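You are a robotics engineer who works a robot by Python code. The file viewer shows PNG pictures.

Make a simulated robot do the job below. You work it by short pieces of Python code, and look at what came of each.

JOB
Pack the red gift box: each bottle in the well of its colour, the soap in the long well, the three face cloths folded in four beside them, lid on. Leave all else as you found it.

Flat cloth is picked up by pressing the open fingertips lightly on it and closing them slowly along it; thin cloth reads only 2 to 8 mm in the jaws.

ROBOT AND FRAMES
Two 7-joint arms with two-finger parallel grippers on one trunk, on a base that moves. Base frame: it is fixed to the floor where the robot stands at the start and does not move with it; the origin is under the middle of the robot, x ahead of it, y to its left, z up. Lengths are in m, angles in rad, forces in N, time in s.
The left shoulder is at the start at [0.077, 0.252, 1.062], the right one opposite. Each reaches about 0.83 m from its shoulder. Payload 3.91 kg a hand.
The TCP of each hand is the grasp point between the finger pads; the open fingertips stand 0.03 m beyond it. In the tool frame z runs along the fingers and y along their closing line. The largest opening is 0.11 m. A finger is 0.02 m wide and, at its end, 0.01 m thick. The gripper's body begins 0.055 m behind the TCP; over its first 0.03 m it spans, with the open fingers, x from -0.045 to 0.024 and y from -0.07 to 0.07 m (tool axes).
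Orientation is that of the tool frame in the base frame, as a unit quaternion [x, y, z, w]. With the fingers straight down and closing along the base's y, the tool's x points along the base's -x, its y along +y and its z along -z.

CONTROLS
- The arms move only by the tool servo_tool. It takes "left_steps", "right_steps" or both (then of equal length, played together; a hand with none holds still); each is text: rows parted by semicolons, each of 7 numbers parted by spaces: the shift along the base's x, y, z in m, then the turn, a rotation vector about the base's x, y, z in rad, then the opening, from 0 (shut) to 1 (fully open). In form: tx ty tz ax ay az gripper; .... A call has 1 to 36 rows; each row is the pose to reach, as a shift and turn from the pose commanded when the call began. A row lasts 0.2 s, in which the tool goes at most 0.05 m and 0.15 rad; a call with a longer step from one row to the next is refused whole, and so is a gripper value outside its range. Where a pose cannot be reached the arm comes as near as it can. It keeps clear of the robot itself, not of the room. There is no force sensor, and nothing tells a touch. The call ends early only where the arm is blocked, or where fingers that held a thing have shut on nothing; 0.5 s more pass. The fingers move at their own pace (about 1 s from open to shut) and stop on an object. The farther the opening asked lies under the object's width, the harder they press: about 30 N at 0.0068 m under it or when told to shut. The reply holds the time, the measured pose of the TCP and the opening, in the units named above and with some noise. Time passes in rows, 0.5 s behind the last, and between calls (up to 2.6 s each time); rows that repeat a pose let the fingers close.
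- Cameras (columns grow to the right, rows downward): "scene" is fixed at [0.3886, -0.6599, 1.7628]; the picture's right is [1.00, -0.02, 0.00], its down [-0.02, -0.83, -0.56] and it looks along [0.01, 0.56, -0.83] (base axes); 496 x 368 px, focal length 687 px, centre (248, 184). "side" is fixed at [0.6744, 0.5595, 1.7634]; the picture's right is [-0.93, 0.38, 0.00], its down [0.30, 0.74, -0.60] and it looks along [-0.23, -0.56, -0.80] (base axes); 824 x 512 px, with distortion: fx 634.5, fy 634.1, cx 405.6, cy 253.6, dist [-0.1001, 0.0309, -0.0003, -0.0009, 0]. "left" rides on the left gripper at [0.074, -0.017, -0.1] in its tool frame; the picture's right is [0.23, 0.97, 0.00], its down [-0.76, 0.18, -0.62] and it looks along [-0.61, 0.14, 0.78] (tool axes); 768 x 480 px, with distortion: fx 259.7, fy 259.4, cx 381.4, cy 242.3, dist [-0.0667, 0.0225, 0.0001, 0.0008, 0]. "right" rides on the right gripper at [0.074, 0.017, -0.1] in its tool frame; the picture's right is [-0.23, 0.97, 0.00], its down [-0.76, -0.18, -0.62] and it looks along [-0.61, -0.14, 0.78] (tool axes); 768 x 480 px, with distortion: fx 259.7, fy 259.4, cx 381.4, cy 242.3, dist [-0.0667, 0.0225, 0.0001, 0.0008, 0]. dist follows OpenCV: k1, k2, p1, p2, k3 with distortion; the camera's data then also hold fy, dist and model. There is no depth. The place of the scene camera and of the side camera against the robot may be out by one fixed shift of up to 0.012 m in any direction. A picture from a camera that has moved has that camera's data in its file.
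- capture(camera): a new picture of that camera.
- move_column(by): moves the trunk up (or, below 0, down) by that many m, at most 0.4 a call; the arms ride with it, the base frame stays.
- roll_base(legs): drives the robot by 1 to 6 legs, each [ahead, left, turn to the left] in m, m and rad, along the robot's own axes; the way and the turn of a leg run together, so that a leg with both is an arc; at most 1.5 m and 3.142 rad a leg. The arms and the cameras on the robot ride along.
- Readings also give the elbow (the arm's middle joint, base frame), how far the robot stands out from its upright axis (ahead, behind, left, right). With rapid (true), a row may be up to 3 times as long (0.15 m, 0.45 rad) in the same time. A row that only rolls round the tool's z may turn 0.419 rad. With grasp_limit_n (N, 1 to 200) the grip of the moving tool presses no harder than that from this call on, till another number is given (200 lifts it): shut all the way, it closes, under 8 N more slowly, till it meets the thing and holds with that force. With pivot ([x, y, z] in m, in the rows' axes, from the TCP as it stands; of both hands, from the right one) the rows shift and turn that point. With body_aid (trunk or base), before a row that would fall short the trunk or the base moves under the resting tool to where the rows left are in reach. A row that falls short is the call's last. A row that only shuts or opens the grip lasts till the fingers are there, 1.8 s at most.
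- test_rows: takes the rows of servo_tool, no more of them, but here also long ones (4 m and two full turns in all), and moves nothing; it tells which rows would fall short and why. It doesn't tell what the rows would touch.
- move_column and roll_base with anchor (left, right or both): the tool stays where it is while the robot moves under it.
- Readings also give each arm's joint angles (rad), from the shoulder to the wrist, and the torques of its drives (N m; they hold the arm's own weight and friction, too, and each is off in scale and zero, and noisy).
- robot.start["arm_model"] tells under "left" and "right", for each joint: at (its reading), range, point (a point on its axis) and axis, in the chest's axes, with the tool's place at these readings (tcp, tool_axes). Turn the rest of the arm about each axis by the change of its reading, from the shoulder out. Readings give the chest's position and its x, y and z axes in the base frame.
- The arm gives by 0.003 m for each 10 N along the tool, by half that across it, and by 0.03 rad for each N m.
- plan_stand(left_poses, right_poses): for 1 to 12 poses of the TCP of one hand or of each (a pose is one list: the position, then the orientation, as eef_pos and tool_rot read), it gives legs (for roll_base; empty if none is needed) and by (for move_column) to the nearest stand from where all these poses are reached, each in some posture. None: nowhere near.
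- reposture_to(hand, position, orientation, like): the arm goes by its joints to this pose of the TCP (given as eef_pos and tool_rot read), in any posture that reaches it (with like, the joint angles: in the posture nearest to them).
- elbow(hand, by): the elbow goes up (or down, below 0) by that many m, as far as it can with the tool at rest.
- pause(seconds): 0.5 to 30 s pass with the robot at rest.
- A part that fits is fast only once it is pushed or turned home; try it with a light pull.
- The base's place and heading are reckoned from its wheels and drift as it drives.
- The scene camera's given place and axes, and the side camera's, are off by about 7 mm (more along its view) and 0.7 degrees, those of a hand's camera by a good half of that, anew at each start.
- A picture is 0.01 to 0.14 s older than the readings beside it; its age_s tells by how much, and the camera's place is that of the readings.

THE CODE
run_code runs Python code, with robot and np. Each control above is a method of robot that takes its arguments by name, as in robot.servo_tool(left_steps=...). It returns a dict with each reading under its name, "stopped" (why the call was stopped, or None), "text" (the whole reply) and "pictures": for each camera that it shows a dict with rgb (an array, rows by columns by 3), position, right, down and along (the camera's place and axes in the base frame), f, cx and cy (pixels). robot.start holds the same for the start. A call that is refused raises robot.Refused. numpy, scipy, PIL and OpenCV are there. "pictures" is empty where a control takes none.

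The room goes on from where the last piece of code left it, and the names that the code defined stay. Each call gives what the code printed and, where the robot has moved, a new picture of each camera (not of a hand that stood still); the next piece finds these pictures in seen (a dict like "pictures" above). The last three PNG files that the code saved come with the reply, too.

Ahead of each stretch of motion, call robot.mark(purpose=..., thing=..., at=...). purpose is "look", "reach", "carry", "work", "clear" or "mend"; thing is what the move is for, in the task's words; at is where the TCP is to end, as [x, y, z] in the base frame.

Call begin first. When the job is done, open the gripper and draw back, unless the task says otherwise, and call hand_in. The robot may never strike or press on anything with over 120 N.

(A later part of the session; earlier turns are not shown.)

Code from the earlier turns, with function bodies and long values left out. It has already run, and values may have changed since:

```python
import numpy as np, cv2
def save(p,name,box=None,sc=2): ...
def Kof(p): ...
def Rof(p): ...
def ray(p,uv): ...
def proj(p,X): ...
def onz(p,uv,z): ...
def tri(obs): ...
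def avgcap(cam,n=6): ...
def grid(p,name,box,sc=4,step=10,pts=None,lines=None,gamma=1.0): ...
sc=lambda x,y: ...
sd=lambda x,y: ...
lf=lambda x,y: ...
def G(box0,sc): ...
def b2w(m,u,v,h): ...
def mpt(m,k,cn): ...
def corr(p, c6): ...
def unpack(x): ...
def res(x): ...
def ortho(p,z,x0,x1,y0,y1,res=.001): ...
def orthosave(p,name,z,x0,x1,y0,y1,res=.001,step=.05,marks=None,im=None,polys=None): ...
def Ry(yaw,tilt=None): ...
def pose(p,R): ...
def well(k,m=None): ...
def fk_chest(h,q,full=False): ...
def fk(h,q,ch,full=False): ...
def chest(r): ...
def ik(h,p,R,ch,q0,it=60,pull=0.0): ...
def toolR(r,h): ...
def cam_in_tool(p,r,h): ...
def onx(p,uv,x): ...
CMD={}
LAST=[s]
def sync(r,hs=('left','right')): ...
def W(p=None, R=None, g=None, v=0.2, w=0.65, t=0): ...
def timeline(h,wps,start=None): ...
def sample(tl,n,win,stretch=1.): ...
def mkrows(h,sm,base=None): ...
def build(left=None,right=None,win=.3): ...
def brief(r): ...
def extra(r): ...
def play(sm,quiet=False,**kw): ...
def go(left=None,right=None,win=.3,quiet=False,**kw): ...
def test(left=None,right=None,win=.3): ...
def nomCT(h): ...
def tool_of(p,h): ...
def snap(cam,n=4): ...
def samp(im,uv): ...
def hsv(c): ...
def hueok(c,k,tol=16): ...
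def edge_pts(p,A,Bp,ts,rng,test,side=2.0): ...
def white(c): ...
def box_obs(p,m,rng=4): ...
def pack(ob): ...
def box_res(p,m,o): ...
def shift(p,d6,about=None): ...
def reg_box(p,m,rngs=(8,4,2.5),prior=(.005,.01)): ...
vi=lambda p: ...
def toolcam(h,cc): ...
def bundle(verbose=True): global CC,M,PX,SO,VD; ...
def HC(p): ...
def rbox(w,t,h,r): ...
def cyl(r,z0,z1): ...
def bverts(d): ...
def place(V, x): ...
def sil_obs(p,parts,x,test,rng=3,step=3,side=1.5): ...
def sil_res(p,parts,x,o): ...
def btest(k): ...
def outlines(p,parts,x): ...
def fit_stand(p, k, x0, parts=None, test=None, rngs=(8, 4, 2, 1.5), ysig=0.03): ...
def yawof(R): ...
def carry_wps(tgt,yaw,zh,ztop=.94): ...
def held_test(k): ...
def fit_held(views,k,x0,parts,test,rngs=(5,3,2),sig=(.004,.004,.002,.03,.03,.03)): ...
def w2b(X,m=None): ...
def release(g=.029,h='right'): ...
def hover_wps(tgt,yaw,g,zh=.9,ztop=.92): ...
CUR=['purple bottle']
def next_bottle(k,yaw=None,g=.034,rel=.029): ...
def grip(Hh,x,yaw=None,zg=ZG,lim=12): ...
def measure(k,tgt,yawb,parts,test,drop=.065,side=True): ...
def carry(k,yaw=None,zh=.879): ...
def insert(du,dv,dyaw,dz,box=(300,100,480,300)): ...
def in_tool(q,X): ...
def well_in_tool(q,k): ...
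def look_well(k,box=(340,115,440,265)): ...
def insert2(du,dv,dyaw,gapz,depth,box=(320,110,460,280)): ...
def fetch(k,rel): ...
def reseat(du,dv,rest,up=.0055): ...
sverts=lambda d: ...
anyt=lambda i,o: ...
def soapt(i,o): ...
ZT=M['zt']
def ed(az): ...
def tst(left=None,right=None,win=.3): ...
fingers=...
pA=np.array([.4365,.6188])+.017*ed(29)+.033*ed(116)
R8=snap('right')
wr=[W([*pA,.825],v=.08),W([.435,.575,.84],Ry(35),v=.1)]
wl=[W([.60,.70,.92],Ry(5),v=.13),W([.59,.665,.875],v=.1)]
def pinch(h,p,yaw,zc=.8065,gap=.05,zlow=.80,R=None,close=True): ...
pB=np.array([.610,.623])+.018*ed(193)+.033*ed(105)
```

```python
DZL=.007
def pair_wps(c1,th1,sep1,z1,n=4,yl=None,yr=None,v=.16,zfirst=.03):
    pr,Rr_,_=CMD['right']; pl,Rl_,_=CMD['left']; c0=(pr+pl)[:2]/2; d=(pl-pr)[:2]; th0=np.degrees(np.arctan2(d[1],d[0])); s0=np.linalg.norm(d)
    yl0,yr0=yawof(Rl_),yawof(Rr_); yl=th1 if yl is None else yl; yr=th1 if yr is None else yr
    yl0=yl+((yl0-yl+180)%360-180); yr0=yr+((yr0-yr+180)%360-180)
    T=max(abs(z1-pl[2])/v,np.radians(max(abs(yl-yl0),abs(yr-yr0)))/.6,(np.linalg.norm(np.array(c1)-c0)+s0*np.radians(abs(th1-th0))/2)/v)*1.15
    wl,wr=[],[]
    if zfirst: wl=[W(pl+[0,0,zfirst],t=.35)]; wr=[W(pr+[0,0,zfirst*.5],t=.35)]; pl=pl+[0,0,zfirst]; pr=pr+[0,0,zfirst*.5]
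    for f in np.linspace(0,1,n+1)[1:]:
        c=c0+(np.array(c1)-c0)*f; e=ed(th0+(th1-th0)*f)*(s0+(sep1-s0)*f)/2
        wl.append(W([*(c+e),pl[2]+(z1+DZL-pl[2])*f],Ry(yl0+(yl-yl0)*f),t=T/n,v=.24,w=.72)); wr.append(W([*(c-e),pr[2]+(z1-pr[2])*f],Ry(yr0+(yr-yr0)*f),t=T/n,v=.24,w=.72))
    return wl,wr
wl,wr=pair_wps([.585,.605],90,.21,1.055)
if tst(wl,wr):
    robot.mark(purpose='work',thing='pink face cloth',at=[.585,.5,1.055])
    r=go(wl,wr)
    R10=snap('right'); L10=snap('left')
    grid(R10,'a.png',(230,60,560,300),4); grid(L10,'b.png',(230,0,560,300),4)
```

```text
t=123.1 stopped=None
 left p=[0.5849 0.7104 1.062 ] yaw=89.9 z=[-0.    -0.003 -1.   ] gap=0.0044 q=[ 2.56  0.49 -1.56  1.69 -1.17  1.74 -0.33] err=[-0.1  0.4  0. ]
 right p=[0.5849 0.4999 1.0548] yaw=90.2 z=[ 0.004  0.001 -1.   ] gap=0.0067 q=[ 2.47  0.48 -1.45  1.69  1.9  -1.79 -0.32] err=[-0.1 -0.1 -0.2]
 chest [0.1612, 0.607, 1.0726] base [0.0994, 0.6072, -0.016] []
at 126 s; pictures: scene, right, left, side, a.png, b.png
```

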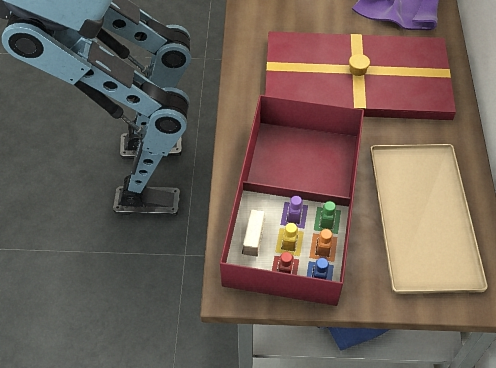

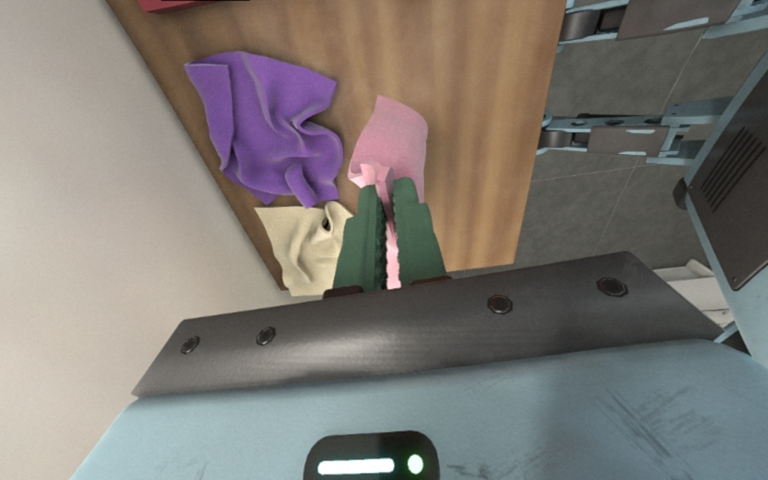

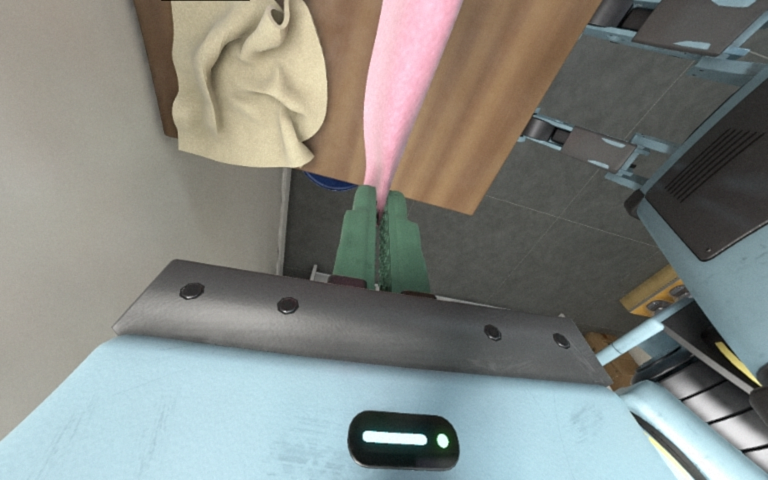

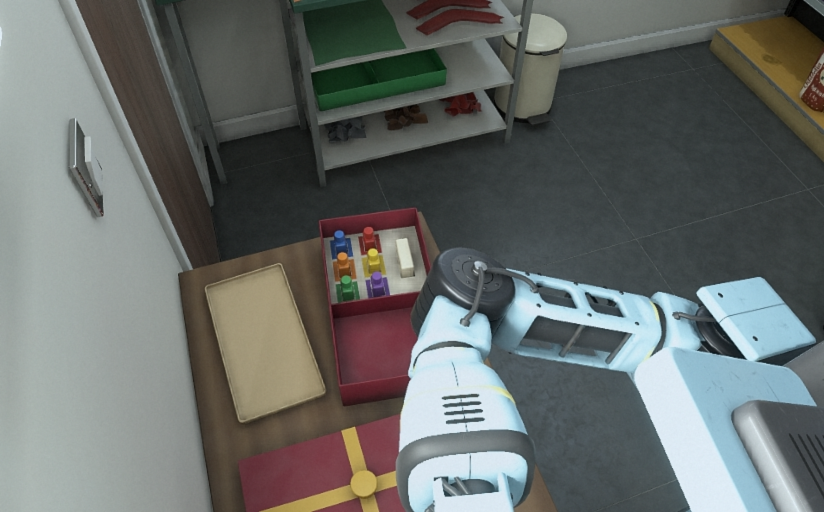

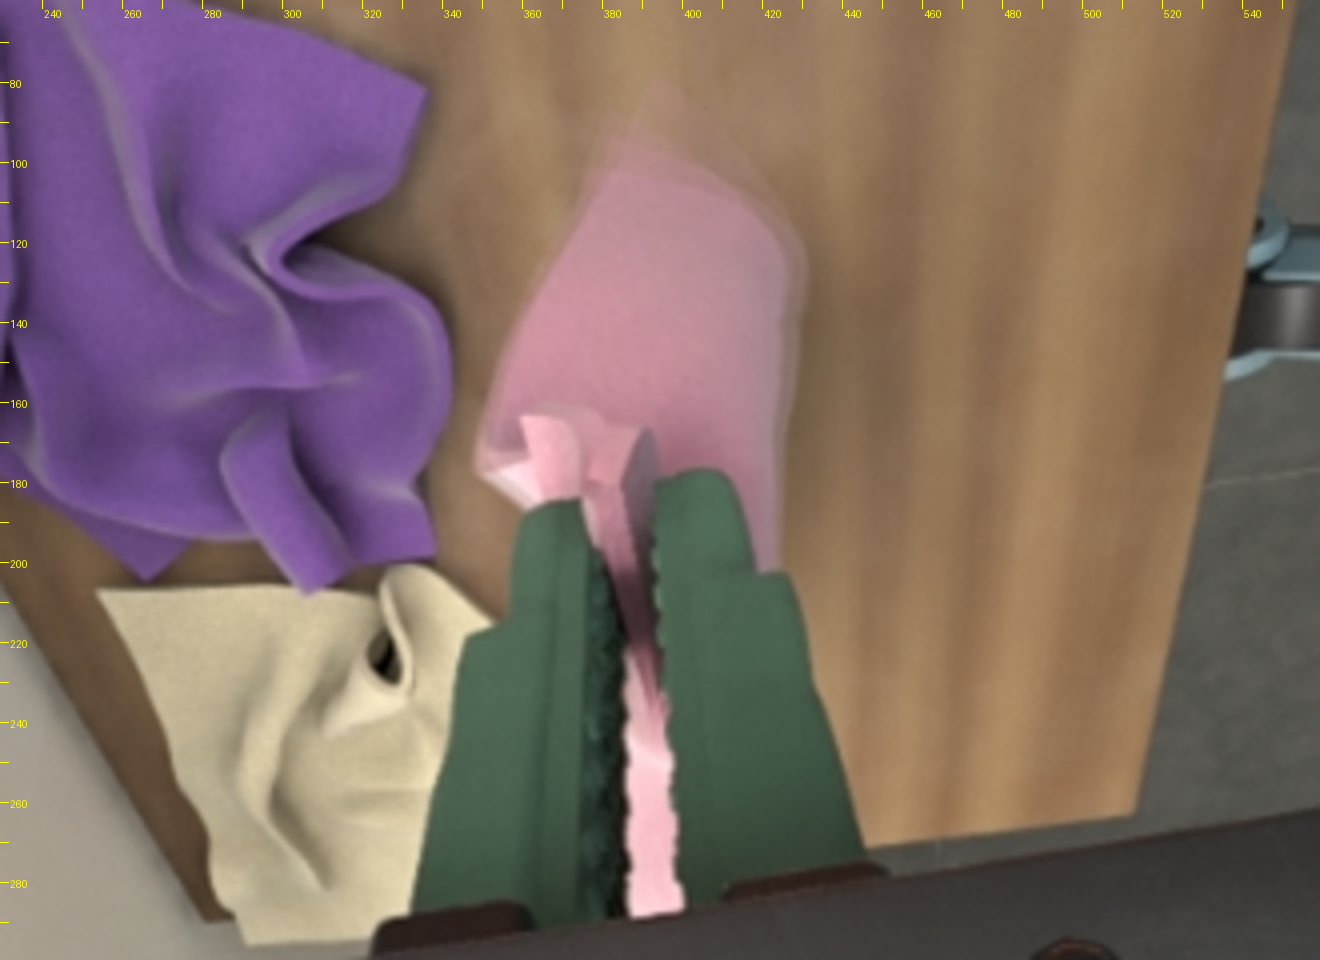

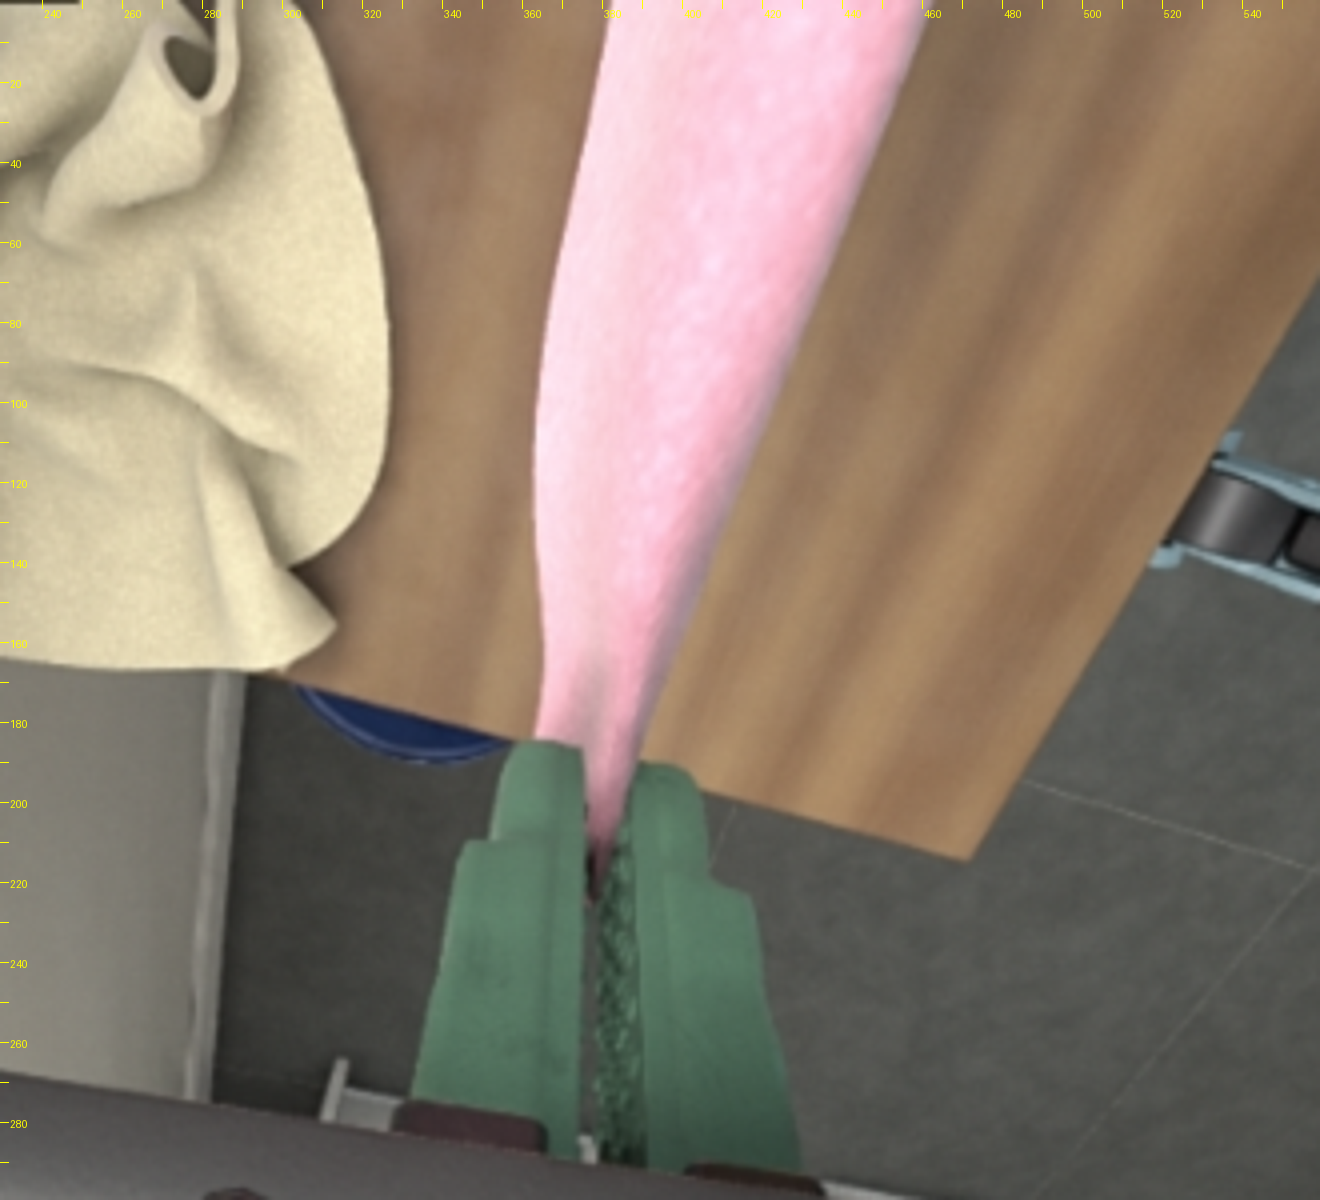

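```python
R10=snap('right',3); L10=snap('left',3); qR=HC(R10); qL=HC(L10)
gR,gL=G((230,60),4),G((230,0),4)
for nm,a,b in[('table corner',gR(1135,812),gL(970,860))]:
    print(nm,onz(qR,a,ZT),onz(qL,b,ZT+DZL))
print('table edge R',onz(qR,gR(1295,0),ZT),'L',onz(qL,(590,20),ZT+DZL))
orthosave(qR,'a.png',ZT+.004,.35,.92,.35,.9,res=.0005)
orthosave(qL,'b.png',ZT+.004+DZL,.35,.92,.55,.9,res=.0005)
grid(R10,'c.png',(300,60,480,240),6)
```

```text
table corner [0.4029 0.8294 0.7765] [0.3926 0.835  0.7835]
table edge R [0.3781 0.4937 0.7765] L [0.3709 0.5615 0.7835]
at 126 s; pictures: a.png, b.png, c.png
```

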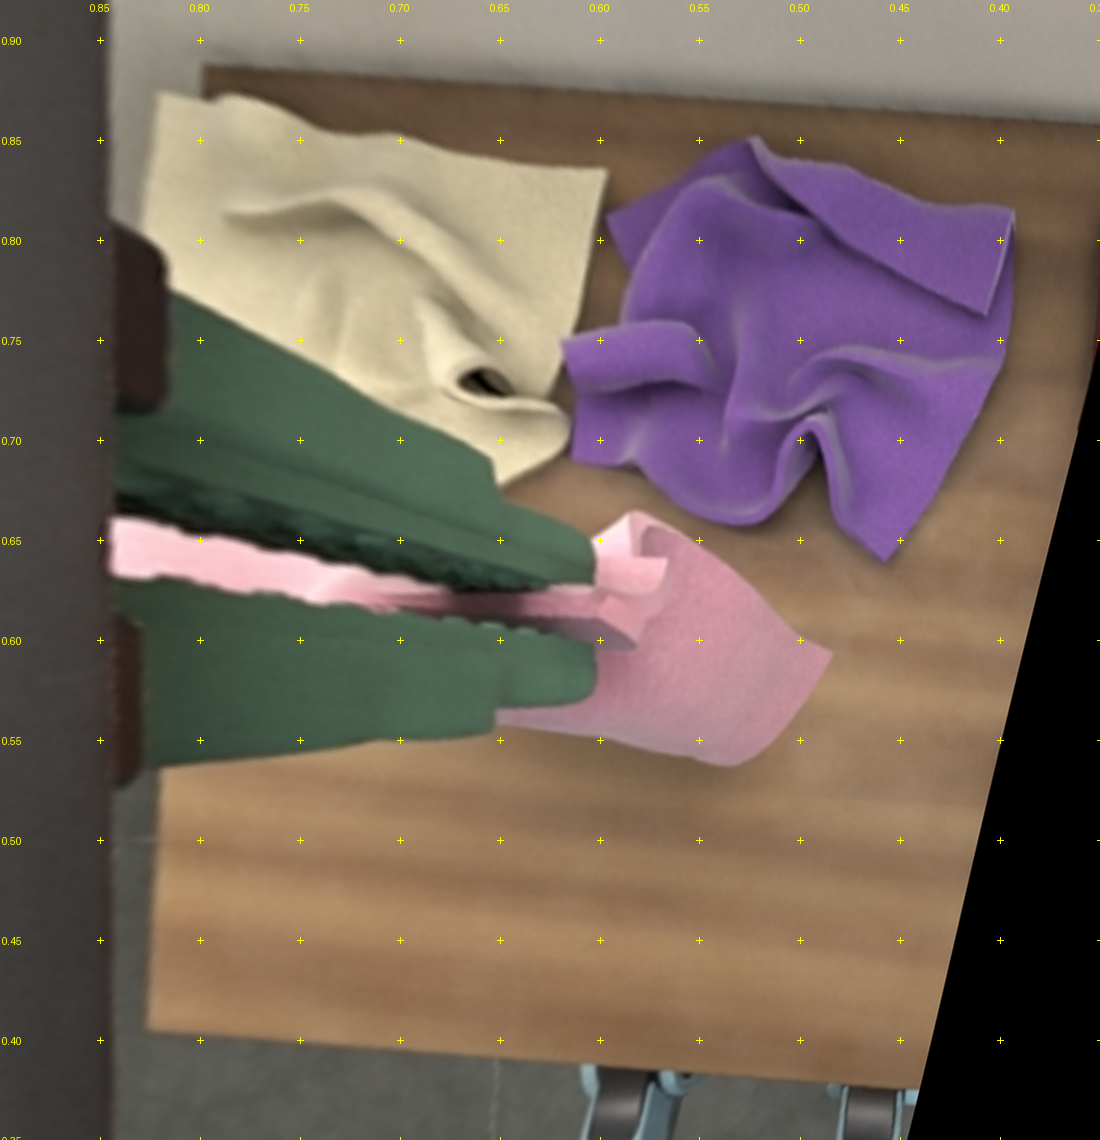

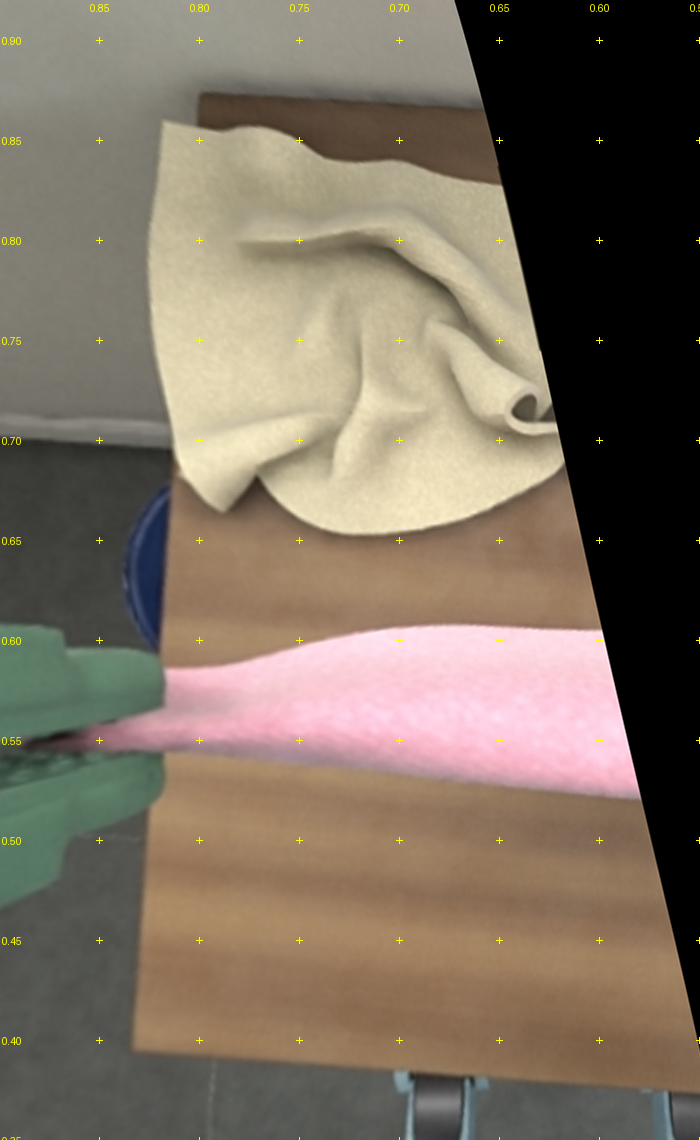

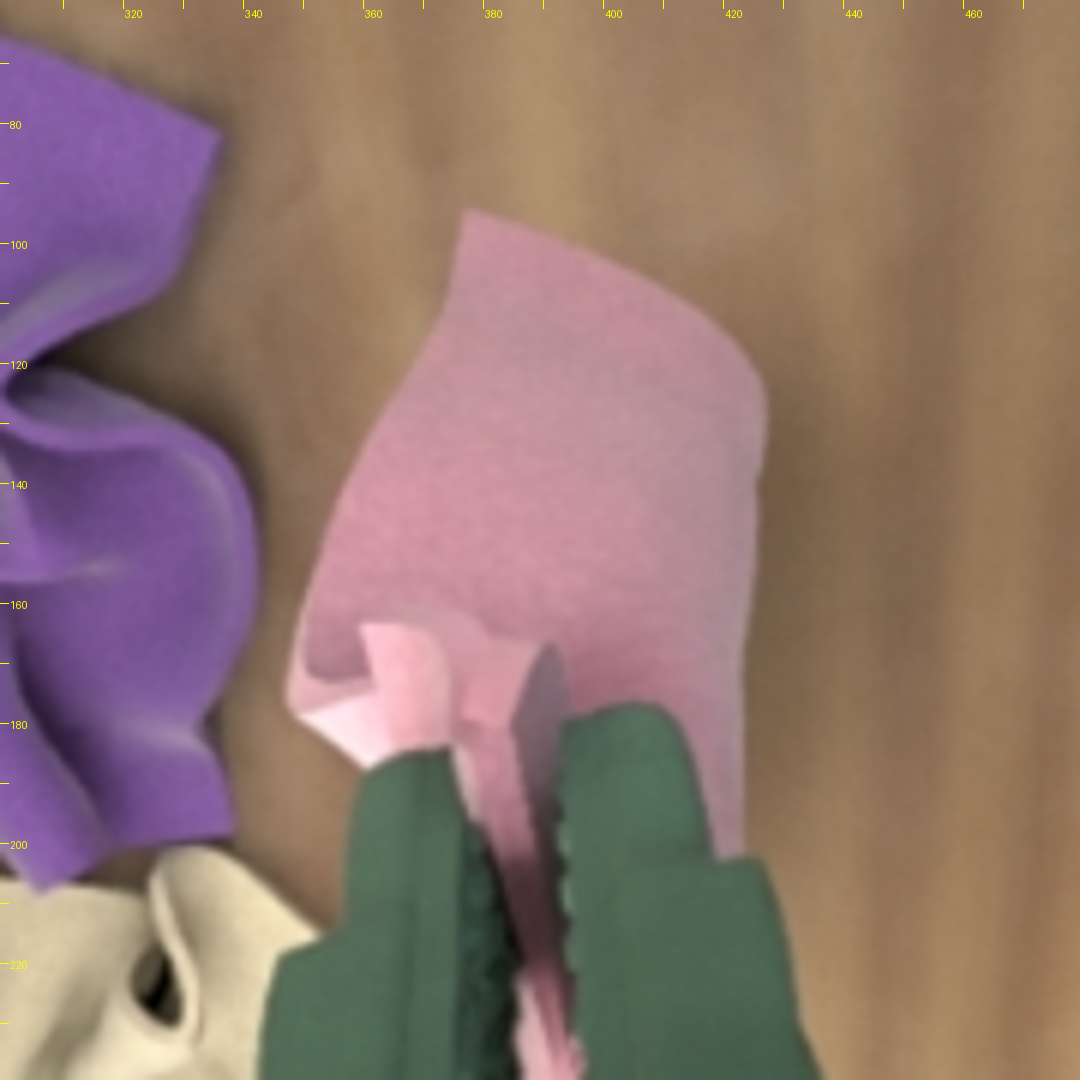

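```python
def both(seq,yc,sep,yaw=90):
    wl,wr=[],[]
    for x,z,kw in seq:
        wl.append(W([x,yc+sep/2,z+DZL],Ry(yaw),**kw)); wr.append(W([x,yc-sep/2,z],Ry(yaw),**kw))
    return wl,wr
wl,wr=both([(.635,1.025,dict(v=.1)),(.56,.985,dict(v=.16)),(.50,.945,dict(v=.14)),(.44,.895,dict(v=.12))],.605,.222)
if tst(wl,wr):
    robot.mark(purpose='work',thing='pink face cloth',at=[.44,.494,.895])
    r=go(wl,wr)
    def both_views(x0=.35,x1=.7,y0=.4,y1=.85,dz=.004,res=.0004):
        a=snap('right',3); b=snap('left',3)
        orthosave(HC(a),'a.png',ZT+dz+.001,x0,x1,y0,y1,res=res,step=.025); orthosave(HC(b),'b.png',ZT+dz+DZL,x0,x1,y0,y1,res=res,step=.025); return a,b
    R11,L11=both_views()
```

```text
t=129.0 stopped=None
 left p=[0.4409 0.7148 0.9017] yaw=89.9 z=[-0.001 -0.007 -1.   ] gap=0.0044 q=[ 2.37  0.61 -1.69  2.37 -1.43  1.44  0.18] err=[ 0.9 -1.2 -0.3]
 right p=[0.4407 0.4949 0.8948] yaw=90.0 z=[-0.001  0.004 -1.   ] gap=0.0066 q=[ 2.25  0.61 -1.6   2.36  1.66 -1.52  0.17] err=[ 0.7  0.9 -0.2]
 chest [0.1613, 0.6069, 1.0729] base [0.0994, 0.6072, -0.016] []
at 129 s; pictures: scene, right, left, side, a.png, b.png
```

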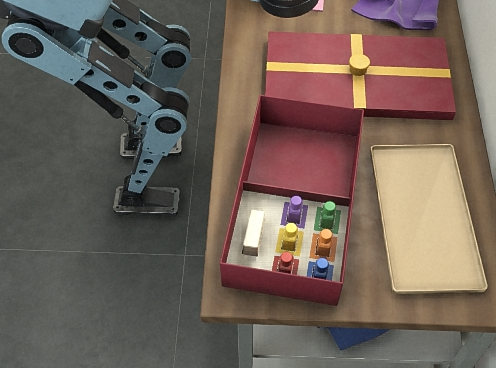

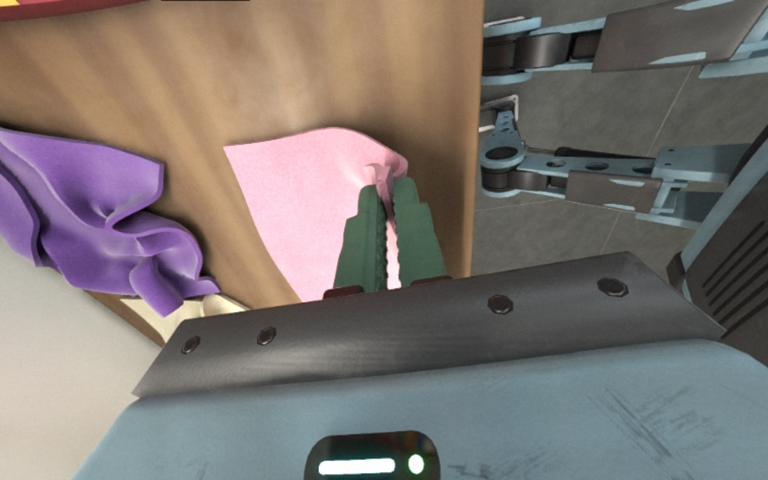

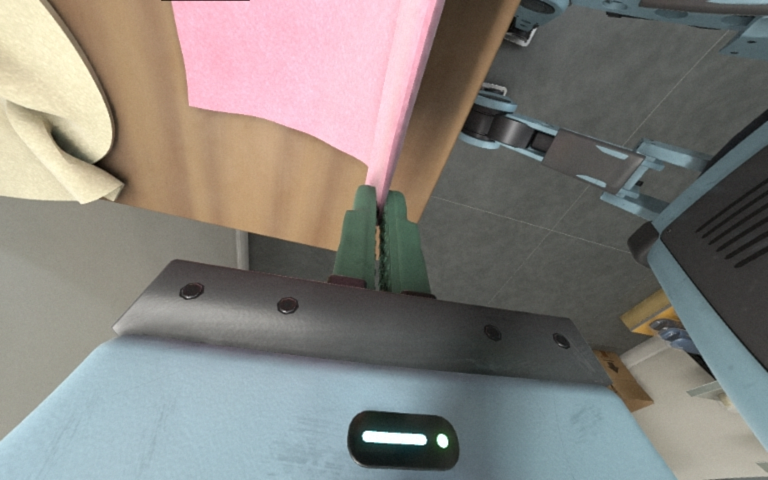

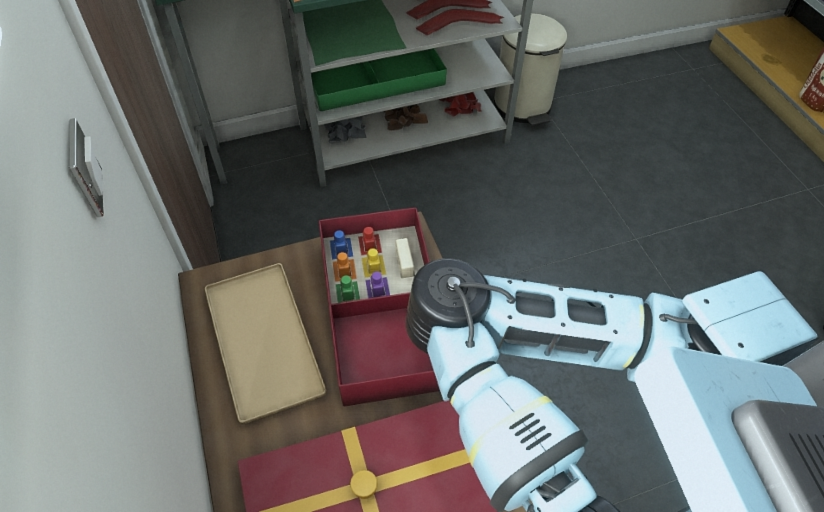

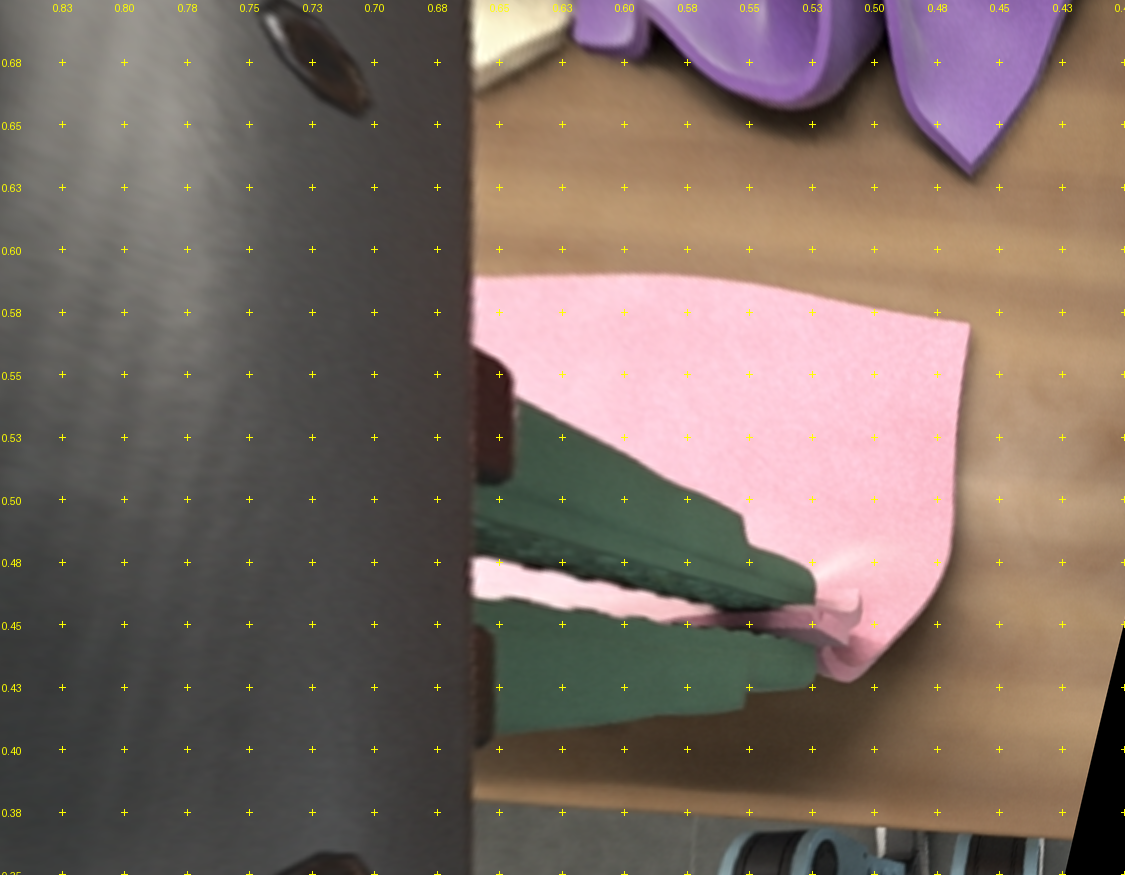

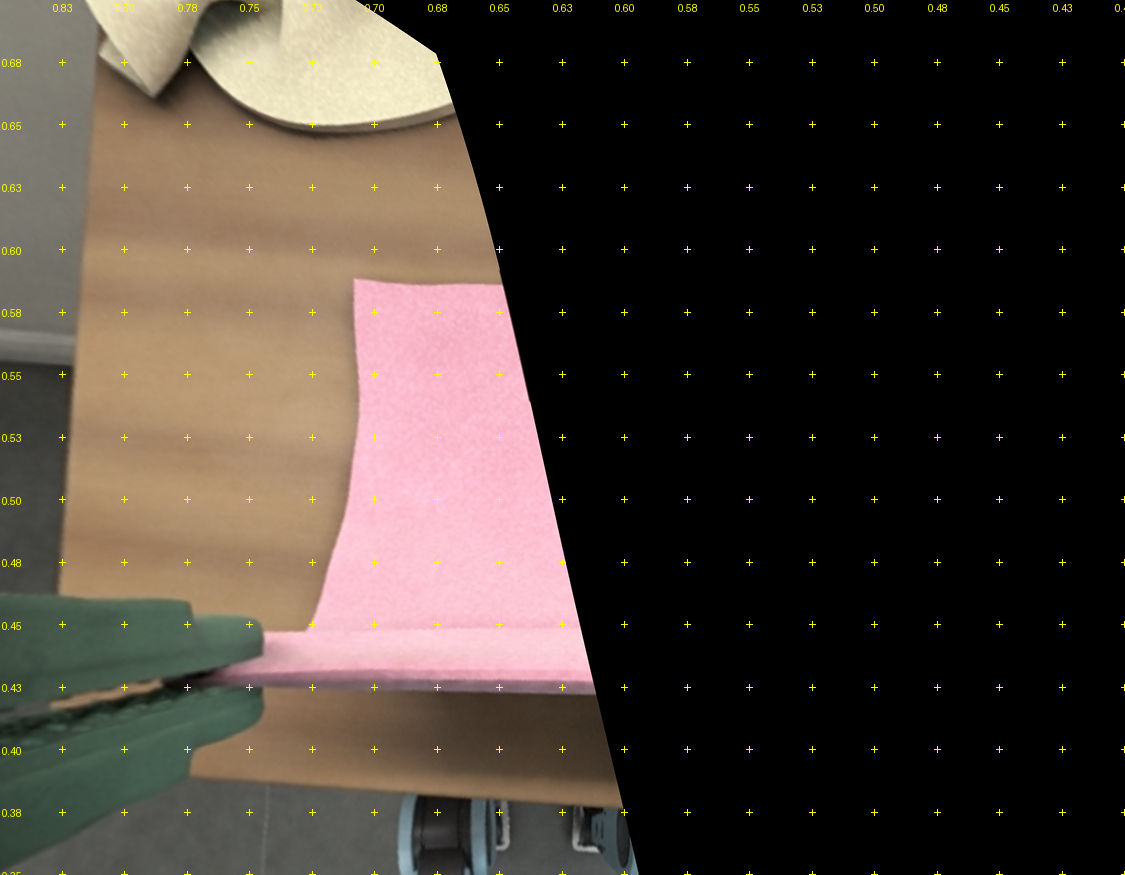

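```python
def fold_over(tr,tl,yaw,zr=.8135):
    out={}
    for h,t,dz in(('right',tr,0),('left',tl,DZL)):
        p=CMD[h][0]; t=np.array(t); at=lambda f,z:[*(p[:2]+(t-p[:2])*f),z+dz]; z0=p[2]-dz
        out[h]=[W(at(.4,z0-.008),Ry(yaw),t=.45),W(at(.8,zr+.05),t=.45),W(at(1,zr+.02),t=.45),W(at(1,zr),t=.5)]
    return out['left'],out['right']
wl,wr=fold_over([.522,.479],[.538,.698],86)
if tst(wl,wr):
    robot.mark(purpose='work',thing='pink face cloth',at=[.522,.479,.8135])
    r=go(wl,wr)
    R12,L12=both_views(dz=.006,x0=.38,x1=.66,y0=.42,y1=.78,res=.0003)
```

```text
t=131.7 stopped=None
 left p=[0.5379 0.6972 0.821 ] yaw=86.3 z=[-0.001 -0.001 -1.   ] gap=0.0044 q=[ 2.2   0.52 -1.81  2.   -1.6   1.36 -0.14] err=[-0.1 -0.8  0.5]
 right p=[0.5218 0.4796 0.8143] yaw=86.3 z=[ 0.     0.003 -1.   ] gap=0.0066 q=[ 2.11  0.63 -1.72  2.1   1.47 -1.44 -0.04] err=[-0.2  0.6  0.8]
 chest [0.1612, 0.6068, 1.0718] base [0.0994, 0.6072, -0.016] []
at 132 s; pictures: scene, right, left, side, a.png, b.png
```

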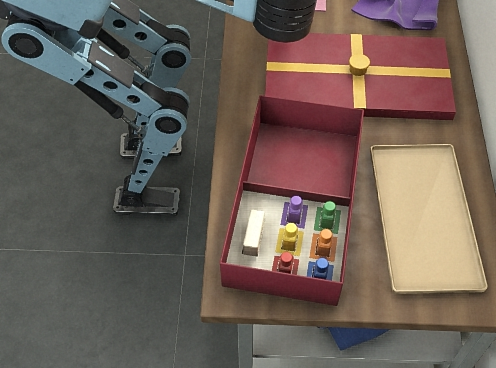

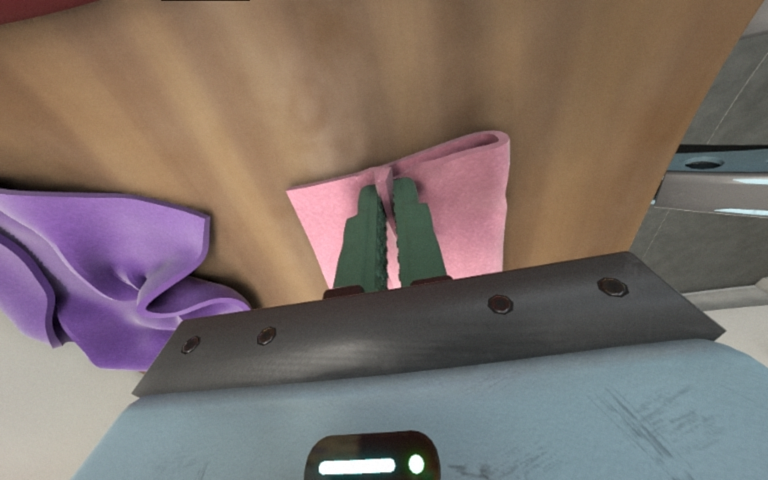

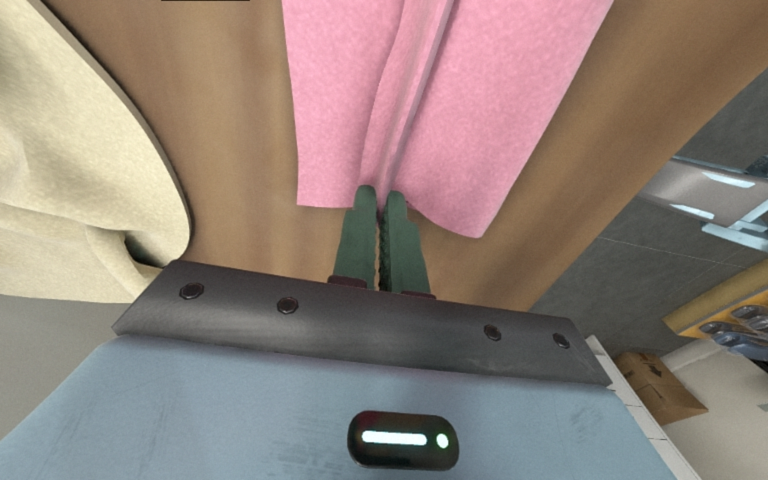

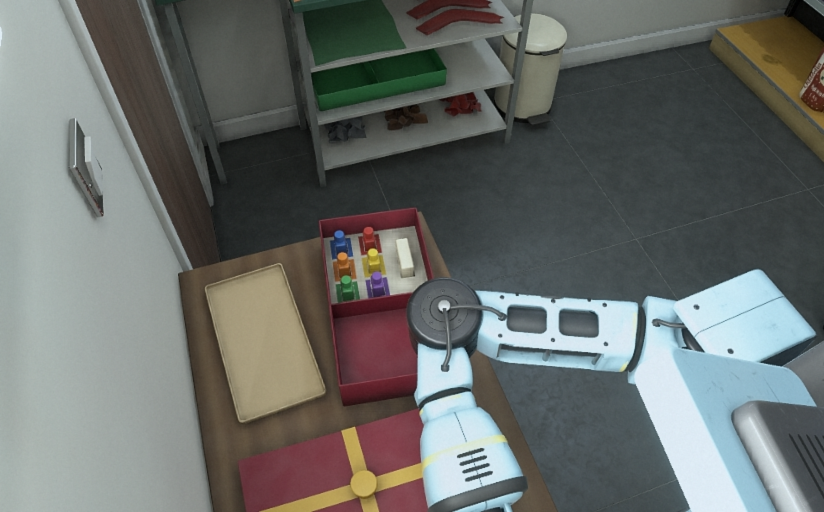

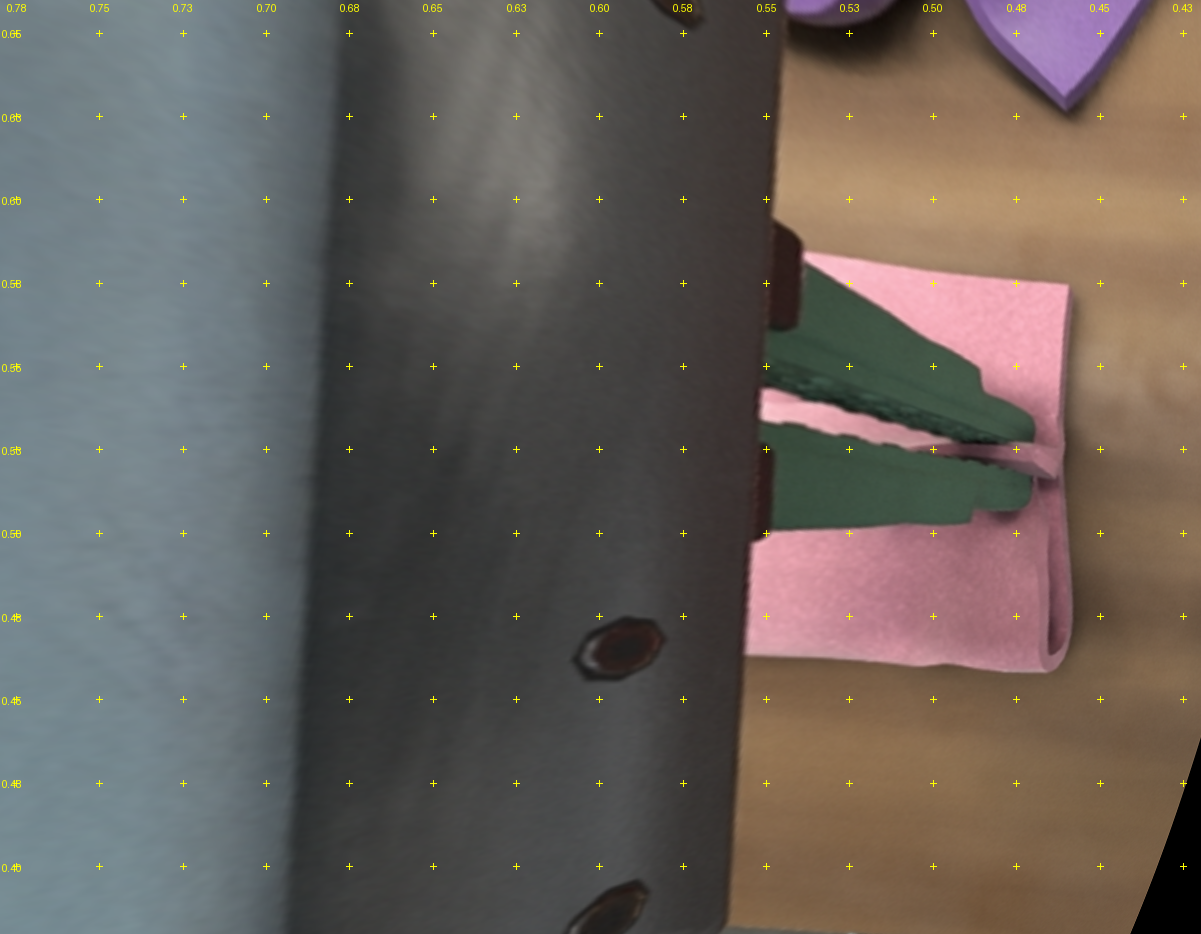

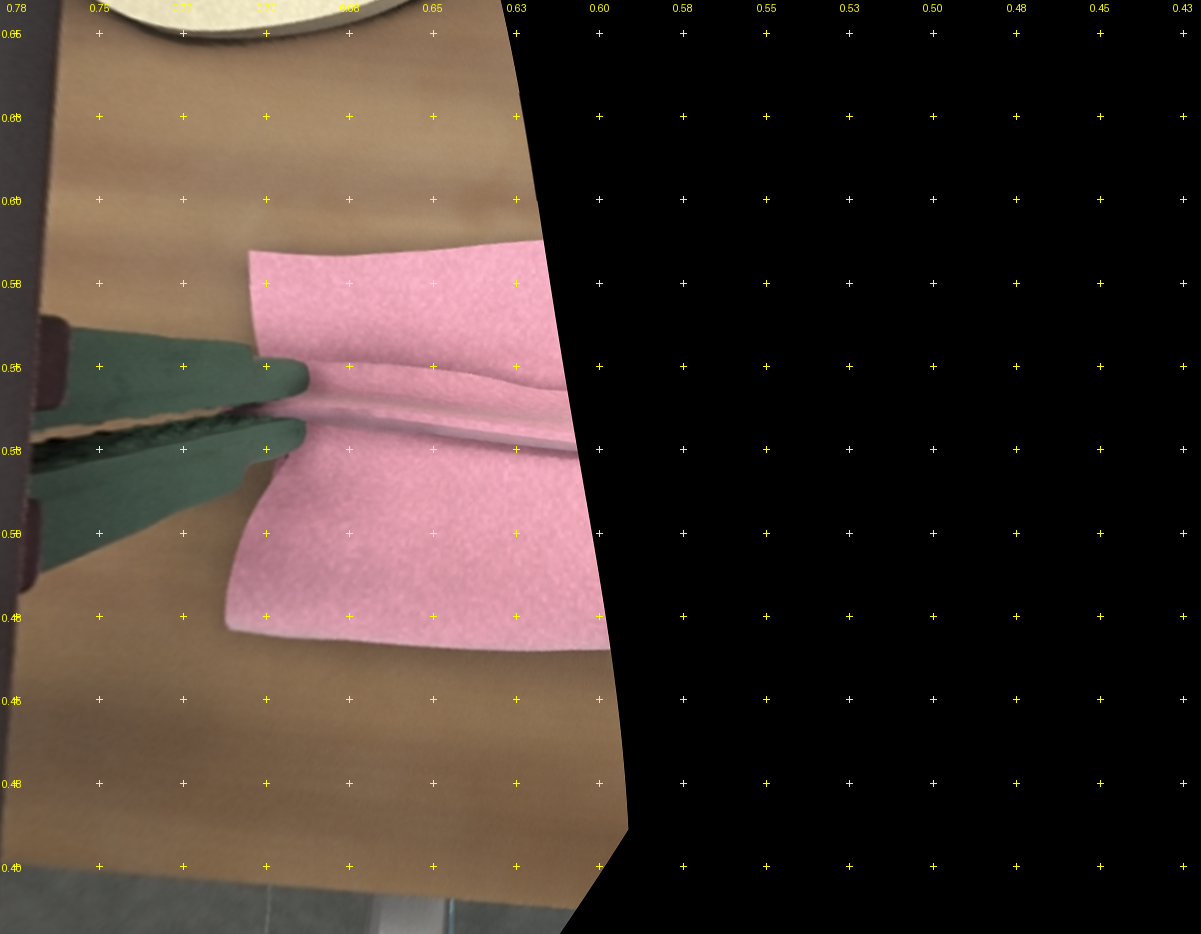

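```python
def stroke_release(hs,yaw,gap=.05,lift=.06,sign=1):
    w={}
    for h in hs:
        p=CMD[h][0]; g0=LAST[0][h+'_finger_gap']; d=np.r_[ed(yaw-90),0]*sign
        CMD[h][2]=CMD[h][2]
        w[h]=[W(p+d*.001,g=g0+.002,t=.2),W(p+d*(gap-g0)/2,g=gap,t=.8),W(t=.2),W(p+d*(gap-g0)/2+[0,0,.02],v=.08),W(p+d*(gap-g0)/2+[0,0,lift],v=.15)]
    robot.mark(purpose='clear',thing=CUR[0],at=[float(v) for v in w[hs[-1]][-1]['p']])
    return go(**w,win=0)
r=stroke_release(['left','right'],86,lift=.08)
R13,L13=both_views(dz=.006,x0=.38,x1=.66,y0=.42,y1=.78,res=.0003)
```

```text
t=134.8 stopped=None
 left p=[0.5616 0.6962 0.901 ] yaw=86.0 z=[-0.003 -0.003 -1.   ] gap=0.0498 q=[ 2.33  0.52 -1.7   1.93 -1.42  1.48 -0.24] err=[ 0.9 -0.2  0.5]
 right p=[0.5435 0.4777 0.8936] yaw=85.8 z=[ 0.001  0.001 -1.   ] gap=0.0501 q=[ 2.24  0.63 -1.62  2.04  1.65 -1.54 -0.1 ] err=[-0.1  0.2  0.1]
 chest [0.162, 0.607, 1.0709] base [0.0994, 0.6072, -0.016] []
at 135 s; pictures: scene, right, left, side, a.png, b.png
```

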